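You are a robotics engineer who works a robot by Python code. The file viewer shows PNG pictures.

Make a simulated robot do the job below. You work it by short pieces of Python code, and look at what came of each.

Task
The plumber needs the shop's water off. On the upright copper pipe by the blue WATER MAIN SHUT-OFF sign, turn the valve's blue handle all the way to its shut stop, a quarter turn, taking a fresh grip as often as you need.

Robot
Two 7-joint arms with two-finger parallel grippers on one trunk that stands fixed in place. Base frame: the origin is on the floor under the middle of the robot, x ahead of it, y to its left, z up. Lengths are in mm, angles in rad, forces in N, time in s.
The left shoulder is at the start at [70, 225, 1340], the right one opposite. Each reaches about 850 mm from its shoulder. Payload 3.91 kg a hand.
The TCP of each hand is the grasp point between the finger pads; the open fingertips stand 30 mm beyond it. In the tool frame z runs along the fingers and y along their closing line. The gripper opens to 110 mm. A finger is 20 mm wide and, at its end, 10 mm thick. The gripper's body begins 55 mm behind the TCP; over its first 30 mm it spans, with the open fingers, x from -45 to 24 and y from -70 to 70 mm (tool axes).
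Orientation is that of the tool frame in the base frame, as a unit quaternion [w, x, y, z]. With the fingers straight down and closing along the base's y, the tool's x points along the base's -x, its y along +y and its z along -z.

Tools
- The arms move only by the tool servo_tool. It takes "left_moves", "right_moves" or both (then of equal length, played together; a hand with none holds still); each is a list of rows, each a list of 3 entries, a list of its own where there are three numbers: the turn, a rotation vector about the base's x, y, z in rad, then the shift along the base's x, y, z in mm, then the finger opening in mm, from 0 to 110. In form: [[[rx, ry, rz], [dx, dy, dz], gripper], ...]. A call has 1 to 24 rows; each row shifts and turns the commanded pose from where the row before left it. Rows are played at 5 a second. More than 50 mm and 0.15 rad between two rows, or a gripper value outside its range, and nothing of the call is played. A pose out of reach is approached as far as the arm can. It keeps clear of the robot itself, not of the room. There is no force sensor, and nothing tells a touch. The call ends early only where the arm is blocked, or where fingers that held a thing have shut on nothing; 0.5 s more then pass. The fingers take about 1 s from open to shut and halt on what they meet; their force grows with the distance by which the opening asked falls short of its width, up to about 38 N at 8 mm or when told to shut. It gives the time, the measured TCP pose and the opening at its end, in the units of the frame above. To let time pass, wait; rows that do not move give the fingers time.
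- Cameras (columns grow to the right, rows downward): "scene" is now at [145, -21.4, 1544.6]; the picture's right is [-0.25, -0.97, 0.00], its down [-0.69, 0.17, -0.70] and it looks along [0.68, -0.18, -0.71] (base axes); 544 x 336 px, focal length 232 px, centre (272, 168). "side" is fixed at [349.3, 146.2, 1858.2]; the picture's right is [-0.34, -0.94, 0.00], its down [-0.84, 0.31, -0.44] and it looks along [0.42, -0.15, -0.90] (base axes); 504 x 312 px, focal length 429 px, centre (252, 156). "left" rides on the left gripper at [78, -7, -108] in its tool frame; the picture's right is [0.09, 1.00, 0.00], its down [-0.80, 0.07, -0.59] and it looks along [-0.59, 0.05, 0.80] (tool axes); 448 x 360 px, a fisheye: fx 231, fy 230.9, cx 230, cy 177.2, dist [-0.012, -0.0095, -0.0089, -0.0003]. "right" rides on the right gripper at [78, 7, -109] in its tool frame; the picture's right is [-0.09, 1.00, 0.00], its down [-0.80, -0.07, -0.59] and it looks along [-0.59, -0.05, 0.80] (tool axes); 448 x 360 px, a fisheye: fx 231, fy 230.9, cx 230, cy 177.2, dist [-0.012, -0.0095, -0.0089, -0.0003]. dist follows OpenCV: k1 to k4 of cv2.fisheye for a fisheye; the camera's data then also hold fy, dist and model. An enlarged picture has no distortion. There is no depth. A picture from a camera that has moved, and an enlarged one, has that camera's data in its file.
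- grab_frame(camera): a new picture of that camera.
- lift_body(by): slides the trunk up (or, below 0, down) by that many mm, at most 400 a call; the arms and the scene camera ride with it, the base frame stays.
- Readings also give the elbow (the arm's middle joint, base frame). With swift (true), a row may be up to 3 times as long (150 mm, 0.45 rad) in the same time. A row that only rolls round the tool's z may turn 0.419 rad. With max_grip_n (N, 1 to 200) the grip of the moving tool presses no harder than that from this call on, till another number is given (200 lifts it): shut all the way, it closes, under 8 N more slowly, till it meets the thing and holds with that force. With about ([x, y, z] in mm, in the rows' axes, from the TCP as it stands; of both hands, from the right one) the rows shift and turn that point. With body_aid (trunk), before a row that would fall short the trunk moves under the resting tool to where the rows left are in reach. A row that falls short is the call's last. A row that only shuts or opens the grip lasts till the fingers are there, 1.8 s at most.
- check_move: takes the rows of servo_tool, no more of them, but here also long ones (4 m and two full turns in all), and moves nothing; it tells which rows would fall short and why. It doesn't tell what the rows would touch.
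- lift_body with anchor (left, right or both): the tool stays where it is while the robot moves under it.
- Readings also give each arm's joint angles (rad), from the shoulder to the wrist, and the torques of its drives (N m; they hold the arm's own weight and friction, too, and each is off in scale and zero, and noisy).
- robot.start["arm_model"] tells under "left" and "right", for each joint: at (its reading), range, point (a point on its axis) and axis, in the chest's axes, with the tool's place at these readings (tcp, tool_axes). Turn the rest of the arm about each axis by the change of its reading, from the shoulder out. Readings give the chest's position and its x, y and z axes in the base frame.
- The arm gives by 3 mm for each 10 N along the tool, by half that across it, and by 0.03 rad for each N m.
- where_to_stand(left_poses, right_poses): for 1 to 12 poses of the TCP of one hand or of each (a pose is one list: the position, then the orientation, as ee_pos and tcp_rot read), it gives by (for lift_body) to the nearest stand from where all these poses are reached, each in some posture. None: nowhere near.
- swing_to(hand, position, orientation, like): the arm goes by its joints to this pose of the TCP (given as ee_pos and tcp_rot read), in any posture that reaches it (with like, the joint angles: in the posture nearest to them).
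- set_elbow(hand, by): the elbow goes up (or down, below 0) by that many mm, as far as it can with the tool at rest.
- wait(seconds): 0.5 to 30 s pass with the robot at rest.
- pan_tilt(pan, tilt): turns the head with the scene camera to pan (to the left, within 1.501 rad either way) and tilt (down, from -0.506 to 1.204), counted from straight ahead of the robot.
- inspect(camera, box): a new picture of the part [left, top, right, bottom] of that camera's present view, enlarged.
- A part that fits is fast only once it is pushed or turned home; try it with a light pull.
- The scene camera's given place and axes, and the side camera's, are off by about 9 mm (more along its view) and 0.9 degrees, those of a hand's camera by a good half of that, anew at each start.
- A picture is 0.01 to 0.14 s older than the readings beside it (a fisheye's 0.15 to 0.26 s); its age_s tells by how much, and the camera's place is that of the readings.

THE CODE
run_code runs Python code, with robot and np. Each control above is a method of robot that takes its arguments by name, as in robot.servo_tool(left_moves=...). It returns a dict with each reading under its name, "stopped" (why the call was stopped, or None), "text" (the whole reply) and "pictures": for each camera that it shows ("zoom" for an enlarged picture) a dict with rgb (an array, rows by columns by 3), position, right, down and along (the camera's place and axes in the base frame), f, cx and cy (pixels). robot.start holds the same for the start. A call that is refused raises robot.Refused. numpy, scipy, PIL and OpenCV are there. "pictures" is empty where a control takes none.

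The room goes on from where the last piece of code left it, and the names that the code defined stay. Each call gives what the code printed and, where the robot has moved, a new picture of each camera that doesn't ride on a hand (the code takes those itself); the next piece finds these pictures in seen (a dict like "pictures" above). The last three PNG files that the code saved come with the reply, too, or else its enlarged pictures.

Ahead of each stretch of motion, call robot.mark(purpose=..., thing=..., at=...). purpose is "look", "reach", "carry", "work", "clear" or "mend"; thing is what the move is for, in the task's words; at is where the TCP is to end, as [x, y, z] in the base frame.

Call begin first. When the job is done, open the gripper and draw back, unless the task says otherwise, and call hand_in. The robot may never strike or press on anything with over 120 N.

Request:
begin()

```text
The code runs in /workdir/runs/start0.
clock: 0.0
left_ee_pos: [534.8, 307.4, 1269.1]
left_tcp_rot: [-0.001, 0.0, 1.0, 0.0]
left_width: 109.9
left_joint angles: [-0.668, 2.546, 0.709, 1.433, -1.44, 0.73, 2.135]
left_joint torques: [15.63, 4.04, 7.2, -4.94, 0.06, -0.01, 0.02]
left_elbow: [242.8, 384.2, 1531.3]
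right_ee_pos: [591.7, -176.8, 1260.6]
right_tcp_rot: [0.001, 0.0, 1.0, -0.001]
right_width: 109.9
right_joint angles: [2.244, 0.264, -2.257, 1.126, -1.461, 0.777, 2.246]
right_joint torques: [15.08, -1.05, 5.42, -6.27, 0.03, -0.21, -0.45]
right_elbow: [308.6, -289.0, 1512.1]
trunk travel left (down, up): [-835.0, 105.0]
chest position: [7.0, 1.0, 1339.1]
chest axes: [[1.0, 0.0004, -0.0048], [-0.0004, 1.0, -0.0006], [0.0048, 0.0006, 1.0]]
head pan, tilt: [-0.25, 0.784]
at 0 s; pictures: scene, side
```

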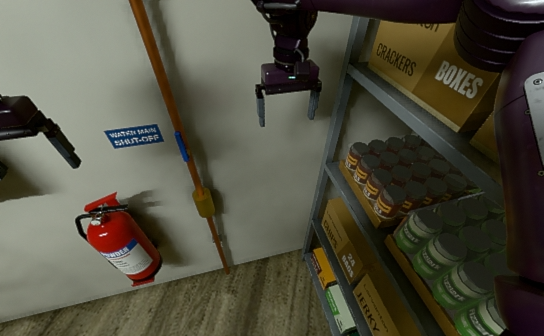

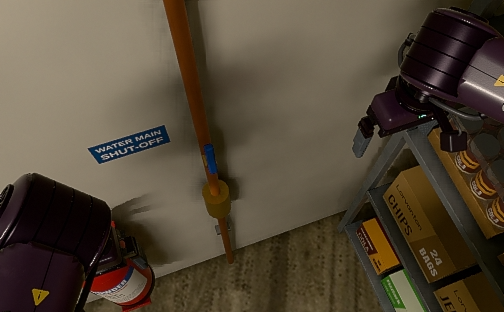

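```python
import cv2, json
from PIL import Image
S=robot.start
print(S.keys())
for k,v in S['pictures'].items():
    print(k,{a:b for a,b in v.items() if a!='rgb'})
z1=robot.inspect(camera='scene',box=[150,110,240,230])['pictures']['zoom']
z2=robot.inspect(camera='side',box=[170,130,260,240])['pictures']['zoom']
for z in (z1,z2): print({a:b for a,b in z.items() if a!='rgb'}, z['rgb'].shape)
Image.fromarray(z1['rgb']).save('z1.png');Image.fromarray(z2['rgb']).save('z2.png')
print(S['arm_model'])
```

```text
dict_keys(['stopped', 'text', 'clock', 'left_ee_pos', 'left_tcp_rot', 'left_width', 'left_joint angles', 'left_joint torques', 'left_elbow', 'right_ee_pos', 'right_tcp_rot', 'right_width', 'right_joint angles', 'right_joint torques', 'right_elbow', 'trunk travel left (down, up)', 'chest position', 'chest axes', 'head pan, tilt', 'pictures', 'arm_model'])
scene {'position': array([ 145. ,  -21.4, 1544.6]), 'right': array([-0.2473, -0.9689,  0.0018]), 'down': array([-0.6875,  0.1742, -0.705 ]), 'along': array([ 0.6828, -0.1756, -0.7092]), 'f': 231.8, 'cx': 272.0, 'cy': 168.0, 'age_s': 0.034}
right {'position': array([ 512.9, -172.7, 1368.9]), 'right': array([ 8.790e-02,  9.961e-01, -2.000e-04]), 'down': array([ 0.8   , -0.0704,  0.5959]), 'along': array([ 0.5936, -0.0525, -0.8031]), 'f': 231.0, 'cx': 230.0, 'cy': 177.2, 'fy': 230.9, 'dist': array([-0.012 , -0.0095, -0.0089, -0.0003]), 'model': 'fisheye', 'age_s': 0.249}
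left {'position': array([ 457.3,  302.3, 1378.2]), 'right': array([-9.03e-02,  9.96e-01, -3.00e-04]), 'down': array([0.8014, 0.0728, 0.5937]), 'along': array([ 0.5913,  0.0534, -0.8047]), 'f': 231.0, 'cx': 230.0, 'cy': 177.2, 'fy': 230.9, 'dist': array([-0.012 , -0.0095, -0.0089, -0.0003]), 'model': 'fisheye', 'age_s': 0.219}
side {'position': array([ 349.3,  146.2, 1858.2]), 'right': array([-0.3401, -0.9404,  0.    ]), 'down': array([-0.8437,  0.3052, -0.4416]), 'along': array([ 0.4152, -0.1502, -0.8972]), 'f': 428.6, 'cx': 252.0, 'cy': 156.0, 'age_s': 0.042}
{'position': array([ 145. ,  -21.4, 1544.6]), 'right': array([-0.2473, -0.9689,  0.0018]), 'down': array([-0.6875,  0.1742, -0.705 ]), 'along': array([ 0.6828, -0.1756, -0.7092]), 'f': 649.0, 'cx': 487.6, 'cy': 162.4, 'age_s': 0.034} (336, 544, 3)
{'position': array([ 349.3,  146.2, 1858.2]), 'right': array([-0.3401, -0.9404,  0.    ]), 'down': array([-0.8437,  0.3052, -0.4416]), 'along': array([ 0.4152, -0.1502, -0.8972]), 'f': 1215.7, 'cx': 356.9, 'cy': 73.7, 'age_s': 0.042} (312, 504, 3)
{'left': {'at': [-0.66898, 2.54609, 0.7086, 1.43309, -1.44077, 0.73007, 2.13489], 'range': [[-1.15192, 2.96706], [-0.40143, 2.56563], [-2.56563, 2.56563], [0.03491, 2.51327], [-1.46608, 1.46608], [-2.00713, 2.00713], [-3.00197, 3.00197]], 'point': [[63.6, 154.2, 0.6], [63.6, 224.2, 0.6], [109.5, 274.6, 59.3], [233.2, 381.6, 192.7], [493.3, 264.0, 180.5], [520.5, 306.3, 124.9], [520.9, 306.4, 69.9]], 'axis': [[0.0, -1.0, -0.0006], [0.7874, 0.0004, -0.6165], [-0.5103, -0.5606, -0.6522], [0.2499, 0.629, -0.7362], [-0.3925, -0.6292, -0.6708], [-0.8452, 0.5343, -0.0066], [-0.0084, -0.0009, 1.0]], 'slides': [False, False, False, False, False, False, False], 'tcp': [522.1, 306.5, -65.1], 'tool_axes': [[-1.0, -0.0004, -0.0084], [-0.0004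, 1.0, 0.0009], [0.0084, 0.0009, -1.0]]}, 'right': {'at': [2.24449, 0.2632, -2.25601, 1.12539, -1.46049, 0.77615, 2.24694], 'range': [[-1.15192, 2.96706], [-0.40143, 2.56563], [-2.56563, 2.56563], [0.03491, 2.51327], [-1.46608, 1.46608], [-2.00713, 2.00713], [-3.00197, 3.00197]], 'point': [[63.6, -155.8, 0.4], [63.6, -225.8, 0.4], [131.3, -249.3, 54.9], [300.2, -289.1, 174.8], [543.8, -139.9, 169.2], [577.3, -180.7, 116.0], [577.8, -180.6, 61.0]], 'axis': [[0.0, -1.0, -0.0006], [0.6276, 0.0005, -0.7785], [0.7517, -0.2606, 0.6058], [-0.3578, 0.6106, 0.7065], [0.4397, -0.5573, 0.7043], [0.7794, 0.6264, 0.0092], [0.0105, 0.0016, -0.9999]], 'slides': [False, False, False, False, False, False, False], 'tcp': [579.2, -180.4, -74.0], 'tool_axes': [[-0.9999, -0.0008, -0.0105], [-0.0008, 1.0, 0.0016], [0.0105, 0.0016, -0.9999]]}}
at 0 s; pictures: z1.png, z2.png
```

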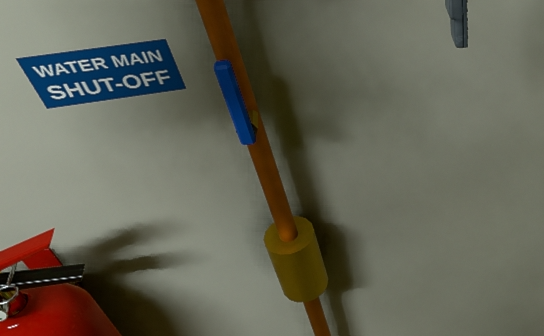

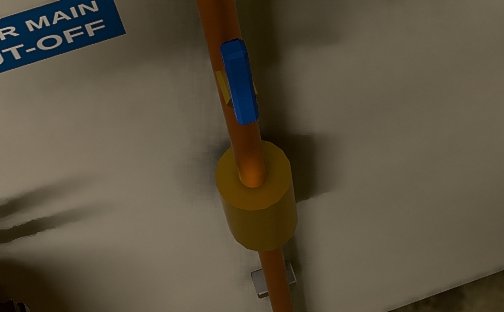

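```python
z1=robot.inspect(camera='scene',box=[160,122,205,172])['pictures']['zoom']
z2=robot.inspect(camera='side',box=[190,135,235,185])['pictures']['zoom']
for z in (z1,z2): print({a:b for a,b in z.items() if a!='rgb'}, z['rgb'].shape)
def up(im,s=2): return cv2.resize(im,None,fx=s,fy=s,interpolation=cv2.INTER_CUBIC)
def gam(im,g=0.65): return (255*(im/255.)**g).astype(np.uint8)
Image.fromarray(gam(up(z1['rgb']))).save('z1.png');Image.fromarray(gam(up(z2['rgb']))).save('z2.png')
Image.fromarray(up(np.hstack([S['pictures']['left']['rgb'],S['pictures']['right']['rgb']]),1.5)).save('h.png')
```

```text
{'position': array([ 145. ,  -21.4, 1544.6]), 'right': array([-0.2473, -0.9689,  0.0018]), 'down': array([-0.6875,  0.1742, -0.705 ]), 'along': array([ 0.6828, -0.1756, -0.7092]), 'f': 1557.7, 'cx': 873.4, 'cy': 309.1, 'age_s': 0.034} (336, 544, 3)
{'position': array([ 349.3,  146.2, 1858.2]), 'right': array([-0.3401, -0.9404,  0.    ]), 'down': array([-0.8437,  0.3052, -0.4416]), 'along': array([ 0.4152, -0.1502, -0.8972]), 'f': 2674.5, 'cx': 498.5, 'cy': 131.0, 'age_s': 0.042} (312, 504, 3)
at 0 s; pictures: z1.png, z2.png, h.png
```

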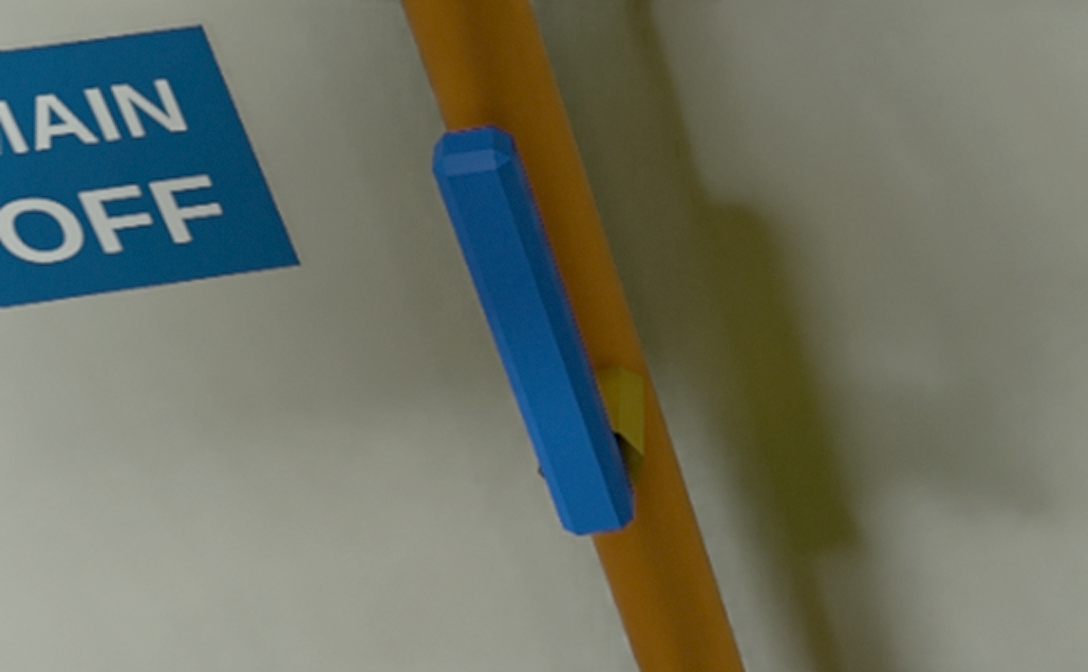

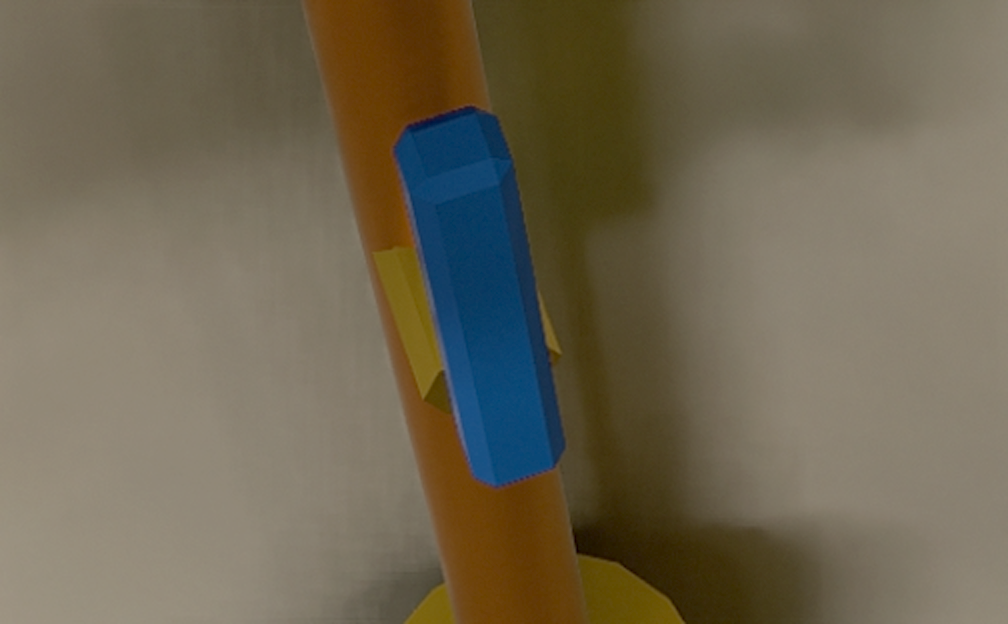

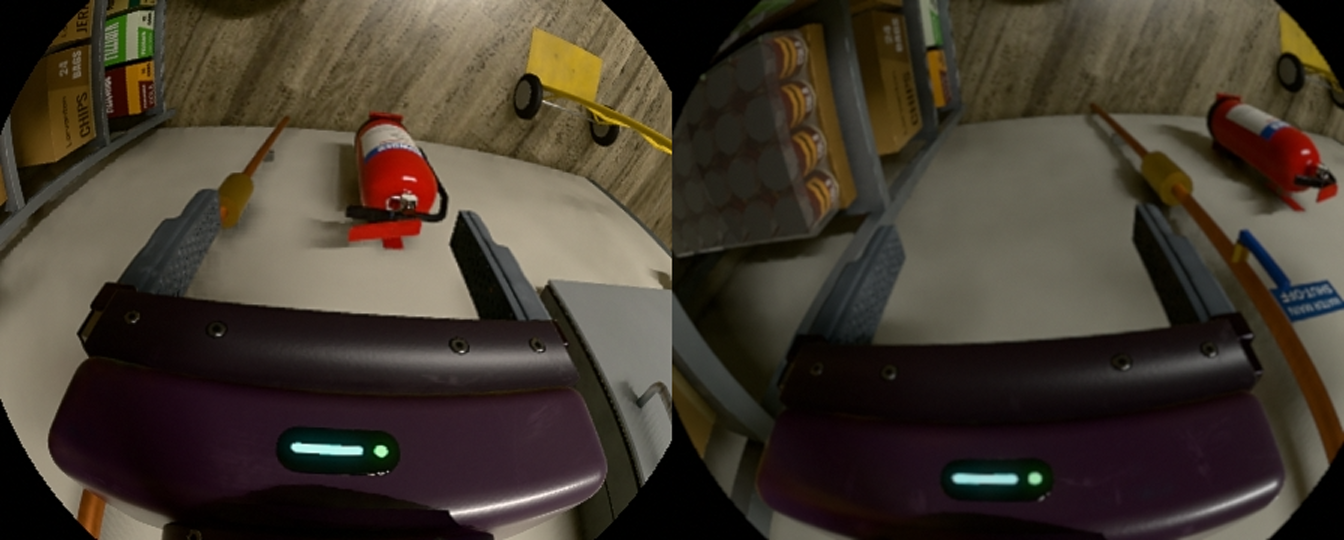

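```python
z3=robot.inspect(camera='right',box=[355,140,435,205])['pictures']['zoom']
print({a:b for a,b in z3.items() if a!='rgb'}, z3['rgb'].shape)
Image.fromarray(gam(up(z3['rgb']))).save('z3.png')
def ray(c,u,v):
    if c.get('model')=='fisheye':
        K=np.array([[c['f'],0,c['cx']],[0,c['fy'],c['cy']],[0,0,1]])
        x,y=cv2.fisheye.undistortPoints(np.array([[[u,v]]],float),K,np.array(c['dist']))[0,0]
    else:
        x=(u-c['cx'])/c['f'];y=(v-c['cy'])/c.get('fy',c['f'])
    d=c['along']+x*c['right']+y*c['down']
    return np.array(c['position']),d/np.linalg.norm(d)
def tri(*rs):
    A=sum(np.eye(3)-np.outer(d,d) for o,d in rs);b=sum((np.eye(3)-np.outer(d,d))@o for o,d in rs)
    p=np.linalg.solve(A,b)
    return p,[round(float(np.linalg.norm(np.cross(p-o,d))),1) for o,d in rs]
def proj(c,p):
    q=np.array(p)-c['position'];x,y,z=q@c['right'],q@c['down'],q@c['along']
    if c.get('model')=='fisheye':
        K=np.array([[c['f'],0,c['cx']],[0,c['fy'],c['cy']],[0,0,1]])
        return cv2.fisheye.distortPoints(np.array([[[x/z,y/z]]]),K,np.array(c['dist']))[0,0]
    return np.array([c['cx']+c['f']*x/z,c['cy']+c.get('fy',c['f'])*y/z])
print('top front',tri(ray(z1,472/2,175/2),ray(z2,466/2,197/2)))
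print('bot front',tri(ray(z1,592/2,532/2),ray(z2,525/2,479/2)))
sc=S['pictures']['scene'];sd=S['pictures']['side']
for a,b in [((105,130),(88,148)),((157,124),(164,124)),((164,141),(170,141)),((114,149),(99,164)),((227,272),(231,263))]:
    print(tri(ray(sc,*a),ray(sd,*b)))
```

```text
{'position': array([ 512.9, -172.7, 1368.9]), 'right': array([ 8.790e-02,  9.961e-01, -2.000e-04]), 'down': array([ 0.8   , -0.0704,  0.5959]), 'along': array([ 0.5936, -0.0525, -0.8031]), 'f': 643.9, 'cx': -389.3, 'cy': 243.5, 'age_s': 0.249} (448, 448, 3)
top front (array([ 709.43197313,  101.21557912, 1155.88960083]), [3.0, 3.0])
bot front (array([ 706.82989738,  101.5553045 , 1057.94277043]), [3.7, 3.7])
(array([ 799.26392512,  310.09706489, 1144.98464146]), [0.3, 0.3])
(array([ 801.49060489,  165.90989173, 1142.08322806]), [3.5, 3.5])
(array([ 798.11228683,  165.65364486, 1079.11844288]), [3.0, 3.0])
(array([ 796.80365427,  313.36524636, 1077.36767923]), [2.8, 2.8])
(array([725.68325313, 100.73070067, 137.7857832 ]), [2.6, 2.6])
at 0 s; pictures: z3.png
```

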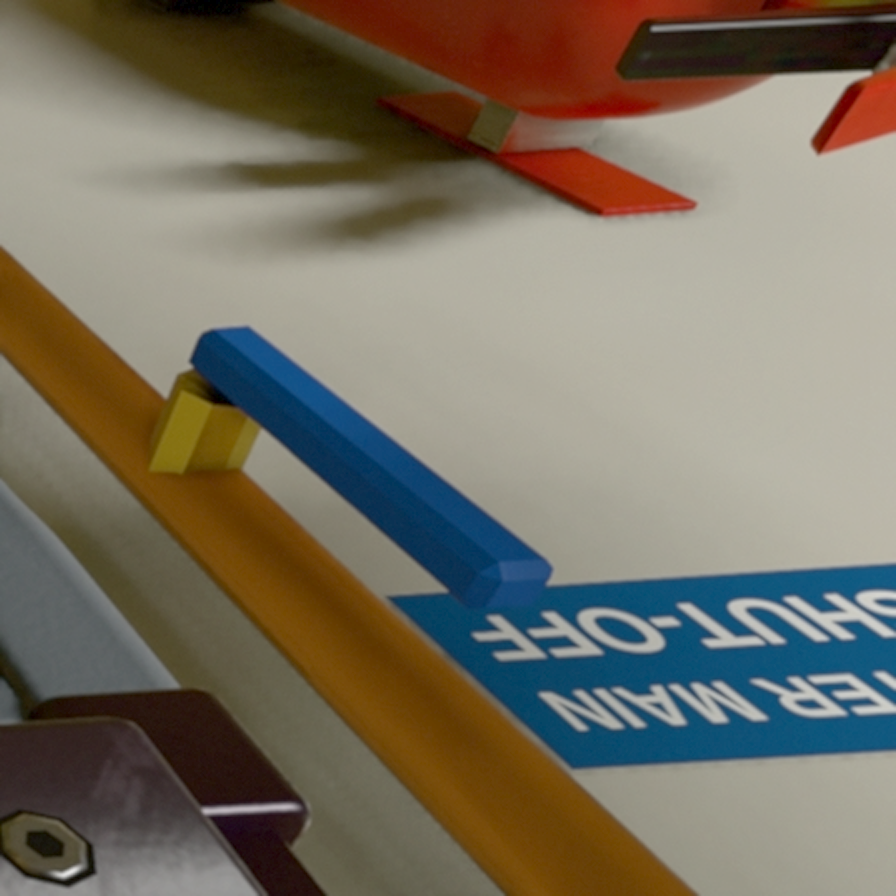

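```python
from scipy.spatial.transform import Rotation as Rot
print('top front',tri(ray(z1,472/2,175/2),ray(z2,466/2,197/2),ray(z3,523/2,562/2)))
print('bot front',tri(ray(z1,592/2,532/2),ray(z2,525/2,479/2),ray(z3,232/2,328/2)))
print('top front',tri(ray(z2,466/2,197/2),ray(z3,523/2,562/2)),tri(ray(z1,472/2,175/2),ray(z3,523/2,562/2)))
print('sign', tri(ray(z1,203/2,26/2),ray(sd,164,124),ray(z3,570/2,768/2)),tri(ray(z1,300/2,265/2),ray(sd,170,141),ray(z3,388/2,597/2)))
def q2R(q): return Rot.from_quat([q[1],q[2],q[3],q[0]])
def R2q(R):
    q=R.as_quat();return [q[3],q[0],q[1],q[2]]
def toolR(roll):  # fingers along +x, camera below at roll 0
    return Rot.from_rotvec([roll,0,0])*Rot.from_matrix(np.array([[0,0,-1],[0,1,0],[1,0,0]]).T)
piv=np.array([715,101,1066.])
for hand in ('left','right'):
  for roll in (0,-np.pi+1e-3,np.pi-1e-3):
    p0=np.array(S[hand+'_ee_pos']);R0=q2R(S[hand+'_tcp_rot'])
    pre=np.array([620,101,1125.]);g=np.array([705,101,1125.])
    rows=[[list((toolR(roll)*R0.inv()).as_rotvec()),list(pre-p0),60],[[0,0,0],list(g-pre),60]]
    p=g.copy()
    for i in range(1,7):
        pn=piv+Rot.from_rotvec([i*np.pi/12,0,0]).apply(g-piv)
        rows.append([[np.pi/12,0,0],list(pn-p),60]);p=pn
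    rows.append([[0,0,0],[-100,0,0],60])
    try:
        r=robot.check_move(**{hand+'_moves':rows});print(hand,roll,r['text'])
    except robot.Refused as e: print(hand,roll,e)
print(r.keys())
```

```text
top front (array([ 717.85044849,  100.8541304 , 1148.61424333]), [5.0, 4.1, 4.0])
bot front (array([ 717.05437524,  101.18083329, 1046.36439854]), [6.3, 4.7, 4.1])
top front (array([ 717.03242948,   97.23303839, 1149.91371219]), [2.8, 2.8]) (array([ 728.51708352,  108.38265685, 1141.36492495]), [0.2, 0.2])
sign (array([ 808.40175694,  166.02849757, 1136.22123737]), [4.8, 3.2, 2.4]) (array([ 807.47789657,  166.30755683, 1068.00403285]), [4.8, 3.2, 2.5])
left 0 left hand would fall short: row 1, 2, 3, 4, 5, 6, 7, 8, 9 (row 1: joint 1, 2 at its end (1 is at the shoulder); short by 40.0 mm and 0.227 rad; another posture of the arm reaches the last pose; with body_aid the robot looks for a place from which the rows are in reach)
left -3.1405926535897932 left hand would fall short: row 1, 2, 3, 4, 5, 6, 7, 8, 9 (row 1: joint 1, 7 at its end (1 is at the shoulder); short by 183.0 mm and 2.164 rad; another posture of the arm reaches the last pose; with body_aid the robot looks for a place from which the rows are in reach)
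left 3.1405926535897932 left hand would fall short: row 1, 2, 3, 4, 5, 6, 7, 8, 9 (row 1: joint 2, 5 at its end (1 is at the shoulder); short by 262.0 mm and 3.089 rad; another posture of the arm reaches the last pose; with body_aid the robot looks for a place from which the rows are in reach)
right 0 every row is in reach
right -3.1405926535897932 right hand would fall short: row 1, 2, 3, 4, 5, 6, 7 (row 1: the arm would meet the robot's body; short by 227.0 mm and 2.286 rad; another posture of the arm reaches the last pose; with body_aid the robot looks for a place from which the rows are in reach)
right 3.1405926535897932 right hand would fall short: row 1, 2, 3, 4, 5, 6, 7 (row 1: the arm would meet the robot's body; short by 227.0 mm and 2.304 rad; another posture of the arm reaches the last pose; with body_aid the robot looks for a place from which the rows are in reach)
dict_keys(['stopped', 'text', 'right hand would fall short', 'pictures'])
at 0 s; pictures: scene, side
```

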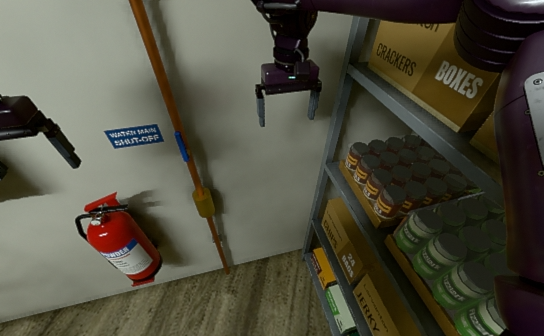

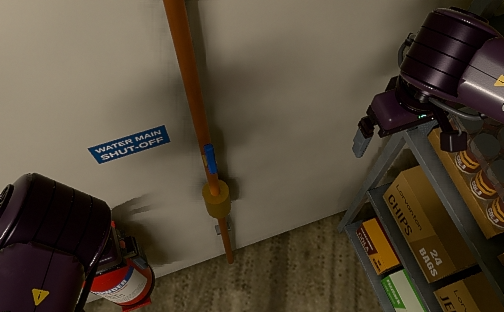

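```python
print('shelf',tri(ray(sc,327,163),ray(sd,369,191)),tri(ray(sc,352,68),ray(sd,410,135)),tri(ray(sc,327,163),ray(sd,410,135)),tri(ray(sc,304,252),ray(sd,342,228)))
hand='right'
p0=np.array(S[hand+'_ee_pos']);R0=q2R(S[hand+'_tcp_rot'])
piv=np.array([722,101,1058.])
for sg in (1,-1):
    pre=np.array([630,101,1115.]);g=np.array([712,101,1115.])
    rows=[[list((toolR(0)*R0.inv()).as_rotvec()),list(pre-p0),60],[[0,0,0],list(g-pre),60]]
    p=g.copy()
    for i in range(1,8):
        pn=piv+Rot.from_rotvec([sg*i*np.pi/12,0,0]).apply(g-piv)
        rows.append([[sg*np.pi/12,0,0],list(pn-p),60]);p=pn
    rows.append([[0,0,0],[-100,0,0],60])
    print(sg,robot.check_move(right_moves=rows)['text'])
```

```text
shelf (array([ 542.69185898, -216.765086  , 1111.31776445]), [54.9, 54.9]) (array([ 520.13716869, -202.67708702, 1365.38430821]), [57.8, 57.8]) (array([ 689.47195176, -374.82111764,  956.24116601]), [5.4, 5.4]) (array([ 689.29244247, -354.40806798,  228.00748309]), [3.1, 3.1])
1 every row is in reach
-1 right hand would fall short: row 6, 7, 8, 9 (row 6: the arm would meet the robot's body; short by 4.0 mm and 0.07 rad; another posture of the arm reaches the last pose; with body_aid the robot looks for a place from which the rows are in reach)
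at 0 s; pictures: scene, side
```

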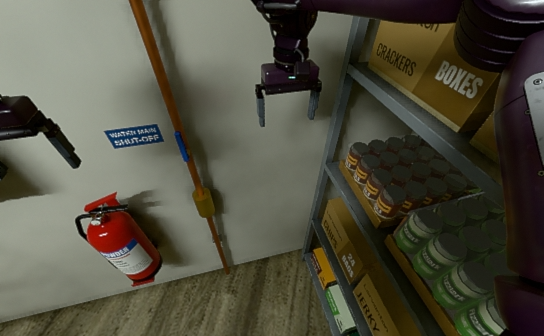

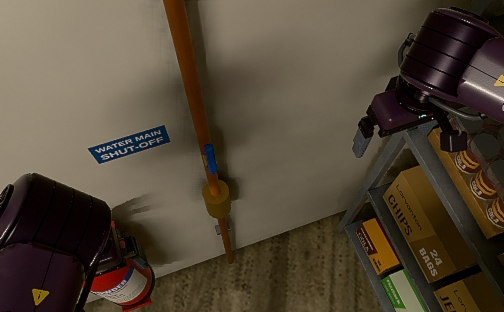

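```python
def trap(n,ramp):
    w=np.array([min(1,(i+.5)/ramp,(n-i-.5)/ramp) for i in range(n)]);return w/w.sum()
pre=np.array([640,101,1115.])
N=15
rv=(toolR(0)*R0.inv()).as_rotvec()
wr=np.array([.15,.35,.6,.85,1,1,1,1,1,1,1,1,.85,.55,.2]);wr/=wr.sum()
wy=np.array([.3,.7,1,1,1,1,1,.95,.85,.7,.55,.4,.25,.12,.04]);wy/=wy.sum()
d=pre-p0
rows=[[list(rv*wr[i]),[d[0]*wr[i],d[1]*wy[i],d[2]*wr[i]],float(max(56,110-4.5*(i+1)))] for i in range(N)]
print(np.linalg.norm(rv)*wr.max(),max(np.linalg.norm(r[1]) for r in rows))
t=robot.check_move(right_moves=rows)['text'];print(t)
if 'every row' in t:
    robot.mark(purpose='reach',thing="valve's blue handle",at=list(pre))
    r=robot.servo_tool(right_moves=rows);print(r['text'])
    h1=robot.grab_frame(camera='right')['pictures']['right']
    Image.fromarray(gam(up(h1['rgb']))).save('h.png')
```

```text
0.13582660861139048 31.148026583795456
every row is in reach
clock: 4.1
left_ee_pos: [535.0, 307.4, 1269.3]
left_tcp_rot: [-0.001, 0.0, 1.0, -0.001]
left_width: 109.9
left_joint angles: [-0.67, 2.55, 0.71, 1.431, -1.442, 0.733, 2.136]
left_joint torques: [15.06, 3.88, 6.69, -4.33, 0.03, 0.01, 0.0]
left_elbow: [241.4, 382.0, 1529.9]
right_ee_pos: [638.7, 100.2, 1115.8]
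right_tcp_rot: [0.707, -0.001, 0.707, 0.002]
right_width: 56.1
right_joint angles: [1.604, -0.154, -2.182, 1.307, -0.609, -1.381, 2.782]
right_joint torques: [14.75, 0.12, 6.73, -3.1, 0.48, -1.16, -0.41]
right_elbow: [363.3, -162.7, 1340.2]
right joints allow a turn about the tool's z of: [2.793, -1.047]
trunk travel left (down, up): [-835.0, 105.0]
chest position: [6.4, 2.5, 1340.0]
chest axes: [[1.0, 0.0, -0.0046], [0.0, 1.0, -0.0017], [0.0046, 0.0017, 1.0]]
head pan, tilt: [-0.25, 0.784]
at 4 s; pictures: scene, side, h.png
```

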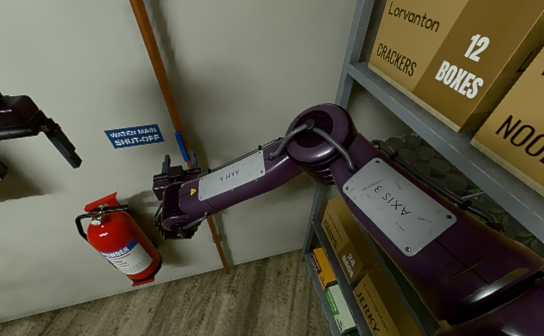

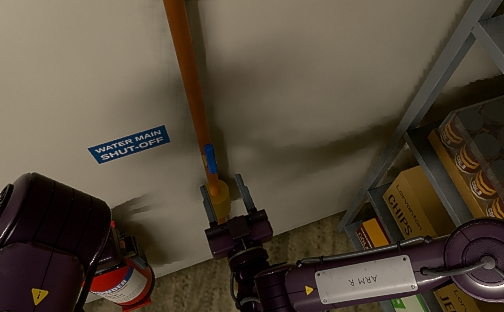

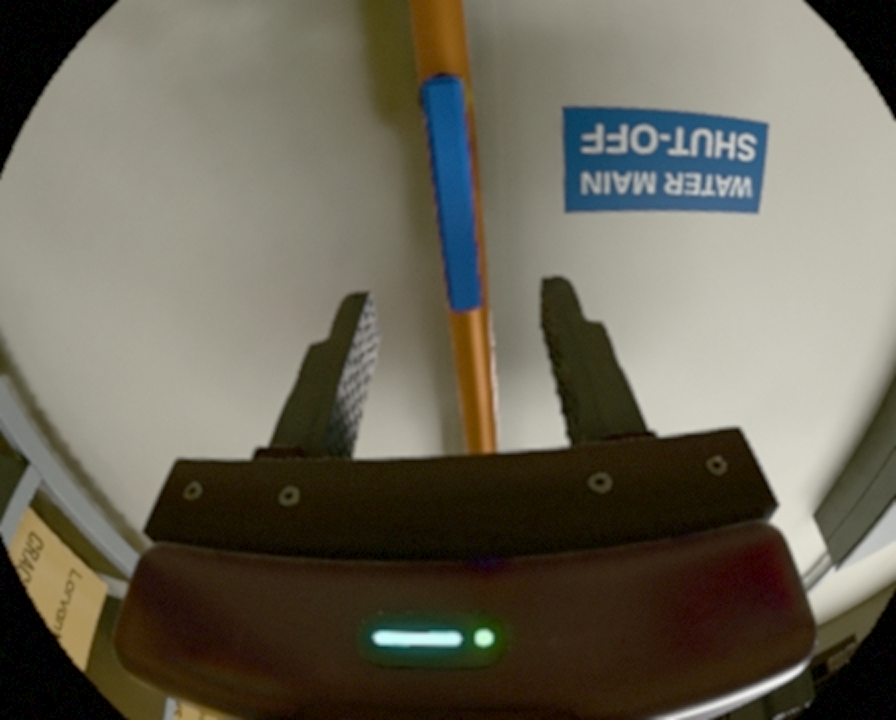

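```python
z4=robot.inspect(camera='right',box=[155,25,295,165])['pictures']['zoom']
z5=robot.inspect(camera='right',box=[192,20,252,80])['pictures']['zoom']
z6=robot.inspect(camera='side',box=[180,135,280,235])['pictures']['zoom']
for z in (z4,z5,z6): print({a:b for a,b in z.items() if a!='rgb'}, z['rgb'].shape)
Image.fromarray(gam(up(z4['rgb']),.8)).save('z4.png');Image.fromarray(gam(up(z5['rgb']),.7)).save('z5.png');Image.fromarray(gam(up(z6['rgb']))).save('z6.png')
```

```text
{'position': array([ 529. ,  104.1, 1038.2]), 'right': array([-0.0034,  0.996 ,  0.0887]), 'down': array([-0.5957, -0.0733,  0.7999]), 'along': array([ 0.8033, -0.05  ,  0.5936]), 'f': 581.1, 'cx': 240.9, 'cy': 478.6, 'age_s': 0.245} (448, 448, 3)
{'position': array([ 529. ,  104.1, 1038.2]), 'right': array([-0.0034,  0.996 ,  0.0887]), 'down': array([-0.5957, -0.0733,  0.7999]), 'along': array([ 0.8033, -0.05  ,  0.5936]), 'f': 1175.5, 'cx': 273.8, 'cy': 976.0, 'age_s': 0.245} (448, 448, 3)
{'position': array([ 349.3,  146.2, 1858.2]), 'right': array([-0.3401, -0.9404,  0.    ]), 'down': array([-0.8437,  0.3052, -0.4416]), 'along': array([ 0.4152, -0.1502, -0.8972]), 'f': 1337.3, 'cx': 320.6, 'cy': 65.5, 'age_s': 0.072} (312, 504, 3)
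at 4 s; pictures: z4.png, z5.png, z6.png
```

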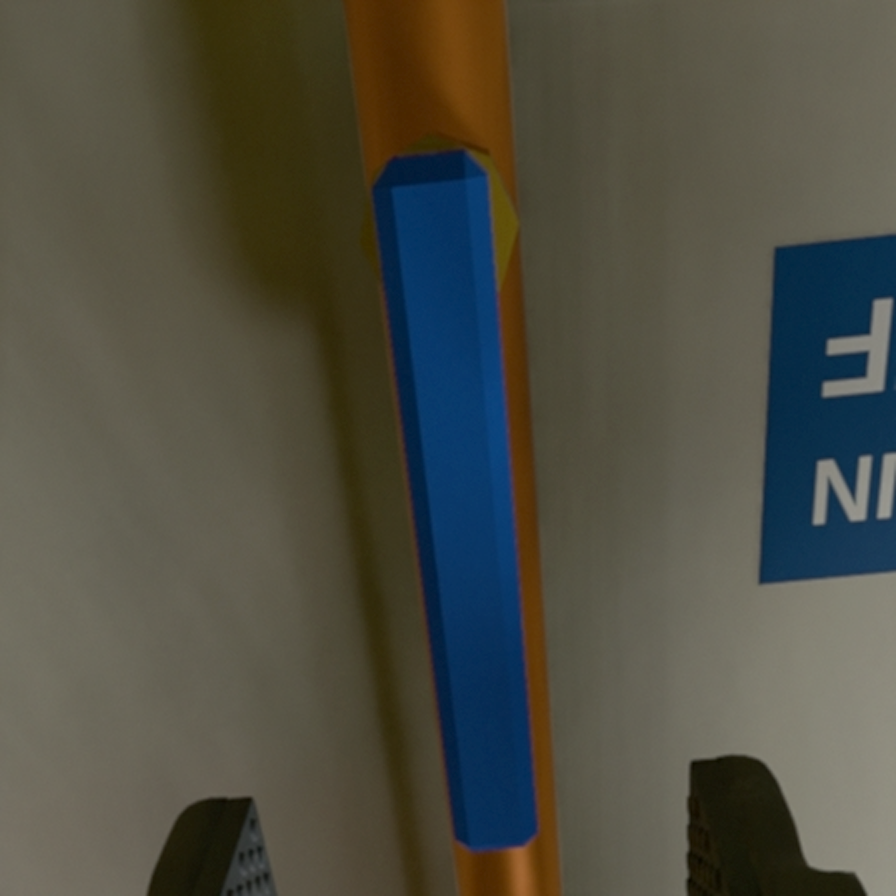

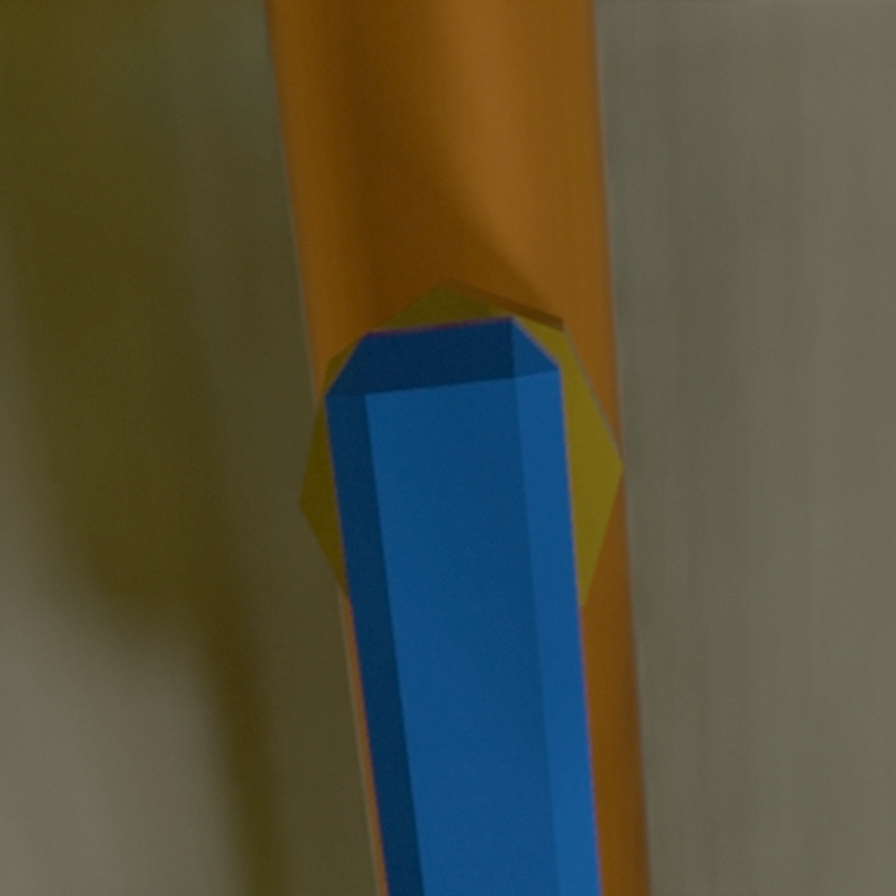

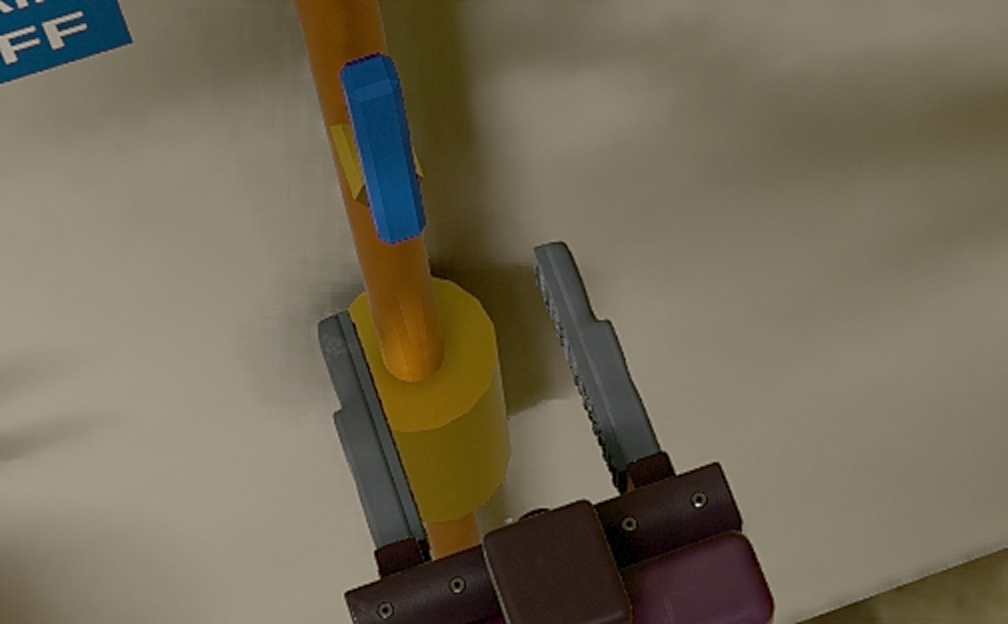

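```python
from scipy.optimize import least_squares
Rt1=q2R(r['right_tcp_rot']);pt1=np.array(r['right_ee_pos'])
obs={ # name: [(cam,key,Rtool,u,v)]
'top':[(z1,0,None,472,175),(z2,1,None,466,197),(z3,2,R0,523,562),(z4,2,Rt1,497,848)],
'bot':[(z1,0,None,592,532),(z2,1,None,525,479),(z3,2,R0,232,328),(z5,2,Rt1,441,387)],
'signT':[(z1,0,None,203,26),(z3,2,R0,570,768),(z4,2,Rt1,759,584)],
'signB':[(z1,0,None,300,265),(z6,1,None,133,42),(z3,2,R0,388,597),(z4,2,Rt1,776,247)],
'stemL':[(z2,1,None,423,399),(z5,2,Rt1,623,467)],
'stemR':[(z2,1,None,561,355),(z5,2,Rt1,299,503)],
}
names=list(obs)
known=[(z6,1,None,346,311,pt1+Rt1.apply([-5,28,30])),(z6,1,None,535,247,pt1+Rt1.apply([-5,-28,30])),
       (z4,2,Rt1,252,798,pt1+Rt1.apply([6,-28,30])),(z4,2,Rt1,692,762,pt1+Rt1.apply([6,28,30]))]
def adj(c,e,Rt):
    t,w=e[:3],e[3:]
    if Rt is not None: t=Rt.apply(t);w=Rt.apply(w)
    W=Rot.from_rotvec(w);c=dict(c);c['position']=c['position']+t
    for k in('right','down','along'):c[k]=W.apply(c[k])
    return c
def res(x):
    E=x[:18].reshape(3,6);P=x[18:].reshape(-1,3);o=[]
    for n,p in zip(names,P):
        for c,k,Rt,u,v in obs[n]:
            o+=list((proj(adj(c,E[k],Rt),p)-[u/2,v/2])/c['f']*np.linalg.norm(p-c['position'])/0.8)
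    for c,k,Rt,u,v,p in known:
        o+=list((proj(adj(c,E[k],Rt),p)-[u/2,v/2])/c['f']*np.linalg.norm(p-c['position'])/1.5)
    for k in range(3):
        s=1 if k<2 else .55
        o+=list(E[k,:3]/(5.5*s))+list(E[k,3:]/(.009*s))
    return np.array(o)
x0=np.r_[np.zeros(18),np.concatenate([tri(*[ray(c,u/2,v/2) for c,k,Rt,u,v in obs[n]])[0] for n in names])]
print(x0[18:].reshape(-1,3).round(1))
for c,k,Rt,u,v,p in known: print(proj(c,p)*2,u,v)
so=least_squares(res,x0,x_scale='jac');E=so.x[:18].reshape(3,6)
print(E.round(4));
sig=np.sqrt(np.diag(np.linalg.inv(so.jac.T@so.jac)))[18:].reshape(-1,3)
for n,p,s in zip(names,so.x[18:].reshape(-1,3),sig):print(n,p.round(1),s.round(1))
print(so.cost,np.abs(so.fun).max())
def onplane(c,u,v,ax,val):
    o,d=ray(c,u,v);return o+d*(val-o[ax])/d[ax]
c3=adj(z3,E[2],R0);yh=so.x[19]
print('pipe edges',onplane(c3,400/2,615/2,1,yh),onplane(c3,330/2,700/2,1,yh))
print('handle side',[onplane(c3,u/2,v/2,1,yh-8).round(1) for u,v in[(478,572),(464,600)]])
```

```text
[[ 716.1   99.5 1150.5]
 [ 716.2   99.8 1047.4]
 [ 808.4  166.  1137.5]
 [ 805.9  164.8 1068.8]
 [ 730.1  109.2 1053.7]
 [ 730.    85.4 1053.9]]
[333.1517026  301.46317134] 346 311
[511.04854355 242.34032403] 535 247
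[290.32165459 780.91580696] 252 798
[709.17011515 747.9948407 ] 692 762
[[-1.1600e-02 -4.2130e+00  1.5358e+00 -7.7000e-03  4.0000e-04  4.3000e-03]
 [ 3.8392e+00  8.2430e-01 -1.8535e+00  2.2000e-03 -4.0000e-04  3.7000e-03]
 [ 1.5931e+00  4.0251e+00  2.6163e+00 -1.4000e-03 -3.0000e-04  1.2000e-03]]
top [ 718.3  101.4 1148.5] [0.8 0.9 1. ]
bot [ 718.   101.7 1045.7] [1.1 0.9 1. ]
signT [ 807.4  166.5 1135.7] [1.2 1.  1. ]
signB [ 807.2  167.  1067.2] [1.3 1.  1. ]
stemL [ 734.3  113.3 1052.3] [1.3 0.9 1. ]
stemR [ 734.2   89.4 1052.4] [1.4 0.9 1.1]
9.749082074249216 1.6528848568330892
pipe edges [ 750.45078501  101.35925249 1130.99986042] [ 784.52218482  101.35925249 1126.89963805]
handle side [array([ 721.4,   93.4, 1147.9]), array([ 729. ,   93.4, 1148.7])]
at 4 s; pictures: none, as the robot has not moved
```

```python
piv=np.array([725,101.4,1052.4])
g=np.array([712,101.6,1124.])
d=g-pre
w=trap(5,2)
rows=[[[0,0,0],list(d*w[i]),[56,52,48,44,40][i]] for i in range(5)]+[[[0,0,0],[0,0,0],0]]
robot.mark(purpose='reach',thing="valve's blue handle",at=list(g))
r=robot.servo_tool(right_moves=rows);print(r['text']);rg=r
h2=robot.grab_frame(camera='right')['pictures']['right']
Image.fromarray(gam(up(h2['rgb']))).save('h.png')
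z=robot.inspect(camera='side',box=[180,130,250,200])['pictures']['zoom'];Image.fromarray(gam(up(z['rgb']))).save('z6.png')
```

```text
clock: 6.4
left_ee_pos: [534.9, 307.5, 1269.3]
left_tcp_rot: [-0.001, 0.0, 1.0, -0.001]
left_width: 109.9
left_joint angles: [-0.668, 2.55, 0.71, 1.431, -1.443, 0.733, 2.136]
left_joint torques: [15.57, 4.38, 7.23, -4.63, 0.01, 0.06, 0.01]
left_elbow: [240.6, 382.7, 1533.5]
right_ee_pos: [709.8, 98.7, 1124.8]
right_tcp_rot: [0.707, 0.0, 0.707, 0.003]
right_width: 15.4
right_joint angles: [1.571, -0.166, -2.231, 1.063, -0.253, -1.183, 2.463]
right_joint torques: [15.31, -0.33, 5.82, -4.97, 0.75, -1.01, -0.63]
right_elbow: [362.0, -159.6, 1325.8]
right joints allow a turn about the tool's z of: [2.618, -1.047]
trunk travel left (down, up): [-835.0, 105.0]
chest position: [6.6, 2.8, 1339.6]
chest axes: [[1.0, 0.0001, -0.0048], [-0.0002, 1.0, -0.0019], [0.0048, 0.0019, 1.0]]
head pan, tilt: [-0.25, 0.784]
at 6 s; pictures: scene, side, h.png, z6.png
```

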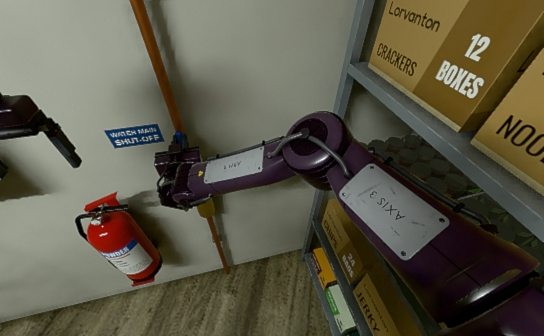

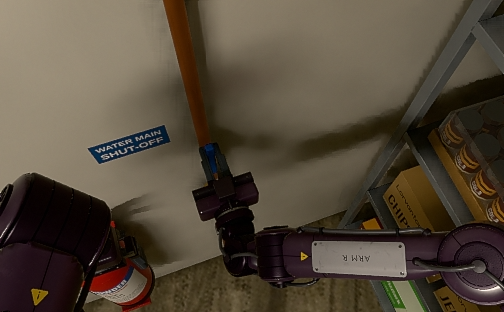

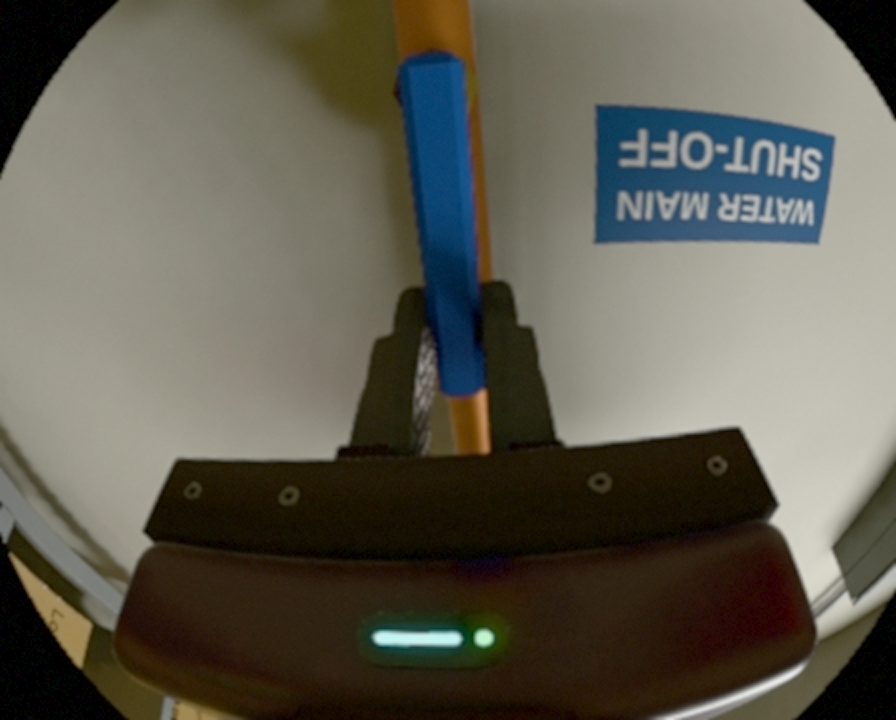

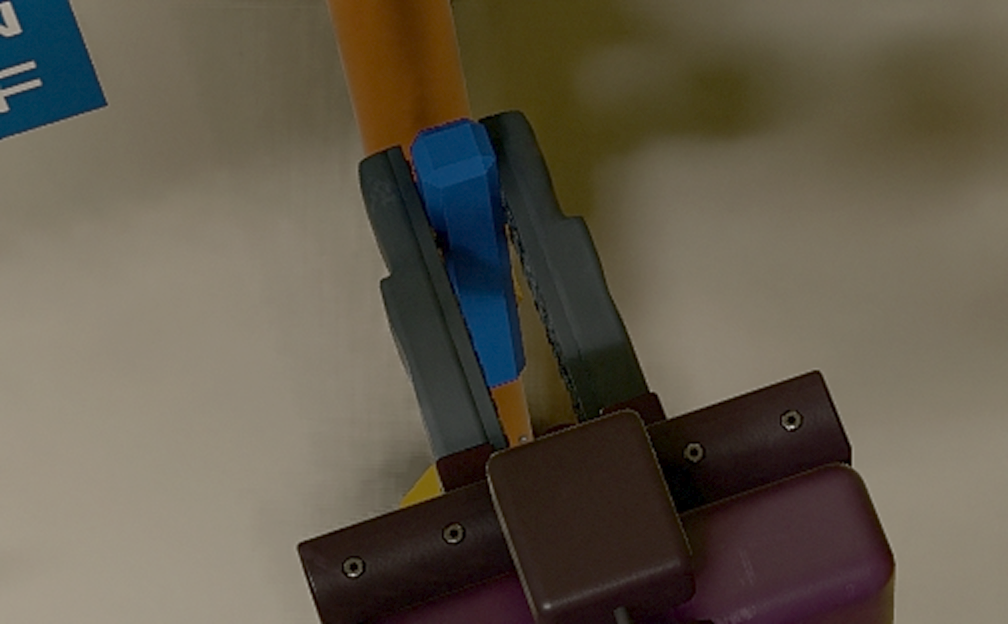

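```python
pg=np.array(rg['right_ee_pos']);Rg=q2R(rg['right_tcp_rot'])
piv=np.array([pg[0],99.6,1052.4])
def state(r):
    p=np.array(r['right_ee_pos']);v=p-piv
    rv=(q2R(r['right_tcp_rot'])*toolR(0).inv()).as_rotvec()
    print('pos',p,'arc deg',np.degrees(np.arctan2(-v[1],v[2])).round(1),'rad',np.hypot(v[1],v[2]).round(1),'rot',np.degrees(rv).round(1),'w',r['right_width'],r['stopped'],'\n tq',r['right_joint torques'],'q',r['right_joint angles'],'elbow',r['right_elbow'])
def arc(a0,steps,rad=72.2):
    rows=[];a=a0
    P=lambda a:np.array([0,-np.sin(a),np.cos(a)])*rad
    for s in steps:
        rows.append([[float(s),0,0],list(P(a+s)-P(a)),0]);a+=s
    return rows,a
state(rg)
print(robot.check_move(right_moves=arc(0,[.11]*15)[0])['text'])
robot.mark(purpose='work',thing="valve's blue handle",at=list(piv+[0,-72.2,0]))
rows,ang=arc(0,[.03,.05,.05])
r=robot.servo_tool(right_moves=rows);state(r);print(np.degrees(ang))
h3=robot.grab_frame(camera='right')['pictures']['right']
Image.fromarray(gam(up(h3['rgb']))).save('h.png')
```

```text
pos [ 709.8   98.7 1124.8] arc deg 0.7 rad 72.4 rot [0.2 0.  0.2] w 15.4 None 
 tq [15.31, -0.33, 5.82, -4.97, 0.75, -1.01, -0.63] q [1.571, -0.166, -2.231, 1.063, -0.253, -1.183, 2.463] elbow [362.0, -159.6, 1325.8]
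every row is in reach
pos [ 710.6   90.6 1123.4] arc deg 7.2 rad 71.6 rot [ 7.5 -0.1  0.2] w 15.3 None 
 tq [15.21, 0.66, 5.56, -4.96, 0.98, -1.11, -0.48] q [1.553, -0.11, -2.211, 1.105, -0.124, -1.203, 2.456] elbow [365.0, -177.7, 1323.3]
7.448451336700702
at 7 s; pictures: scene, side, h.png
```

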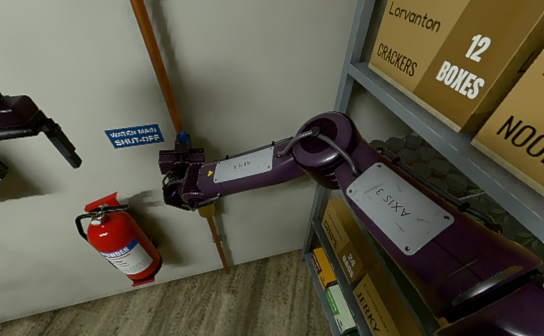

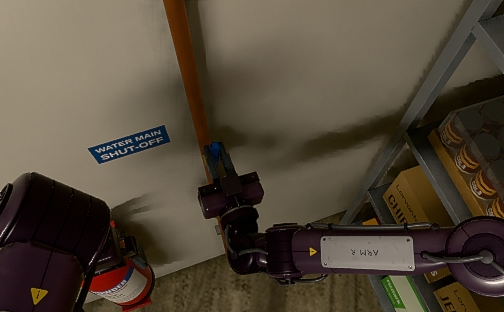

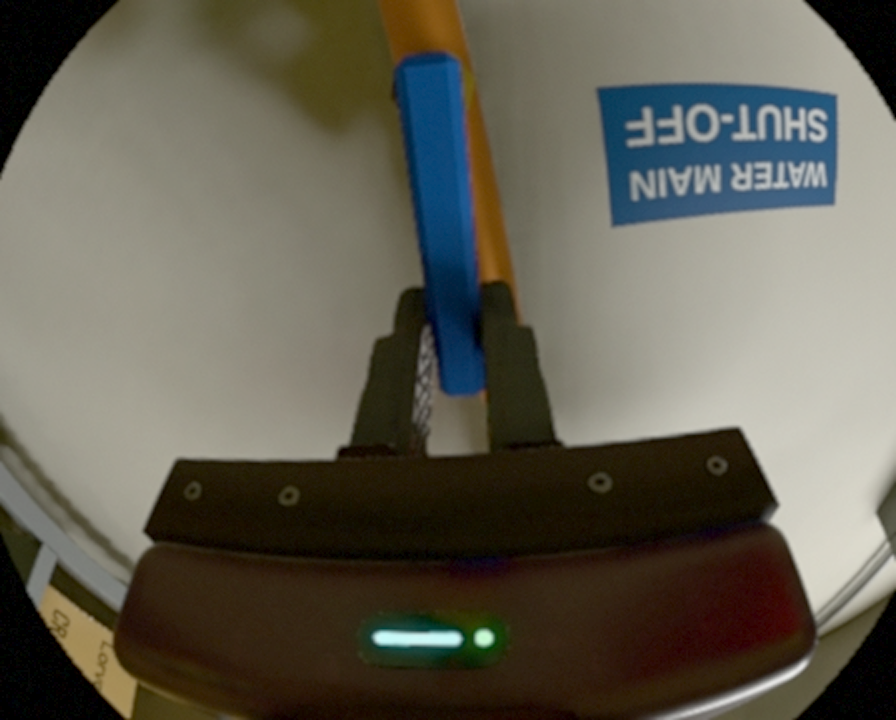

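```python
tot=np.radians(92.5)-ang
w=np.array([.5,.85,1,1,1,1,1,1,1,1,1,.9,.7,.5,.3,.2]);w=w/w.sum()*tot
rows,ang=arc(ang,w)
print(w.max())
r=robot.servo_tool(right_moves=rows);state(r);print(np.degrees(ang))
h4=robot.grab_frame(camera='right')['pictures']['right']
Image.fromarray(gam(up(h4['rgb']))).save('h.png')
z7=robot.inspect(camera='right',box=[125,10,325,210])['pictures']['zoom'];Image.fromarray(gam(up(z7['rgb']))).save('z7.png')
```

```text
0.11462776510384207
pos [ 710.    24.7 1049.1] arc deg 92.5 rad 75.0 rot [90.8  0.1  0.3] w 15.4 None 
 tq [13.21, -5.87, 6.35, 3.52, 1.77, 0.32, 0.58] q [0.934, 0.054, -1.667, 0.923, 0.902, -0.702, 2.588] elbow [311.7, -221.1, 1158.6]
92.50000000000001
at 11 s; pictures: scene, side, h.png, z7.png
```

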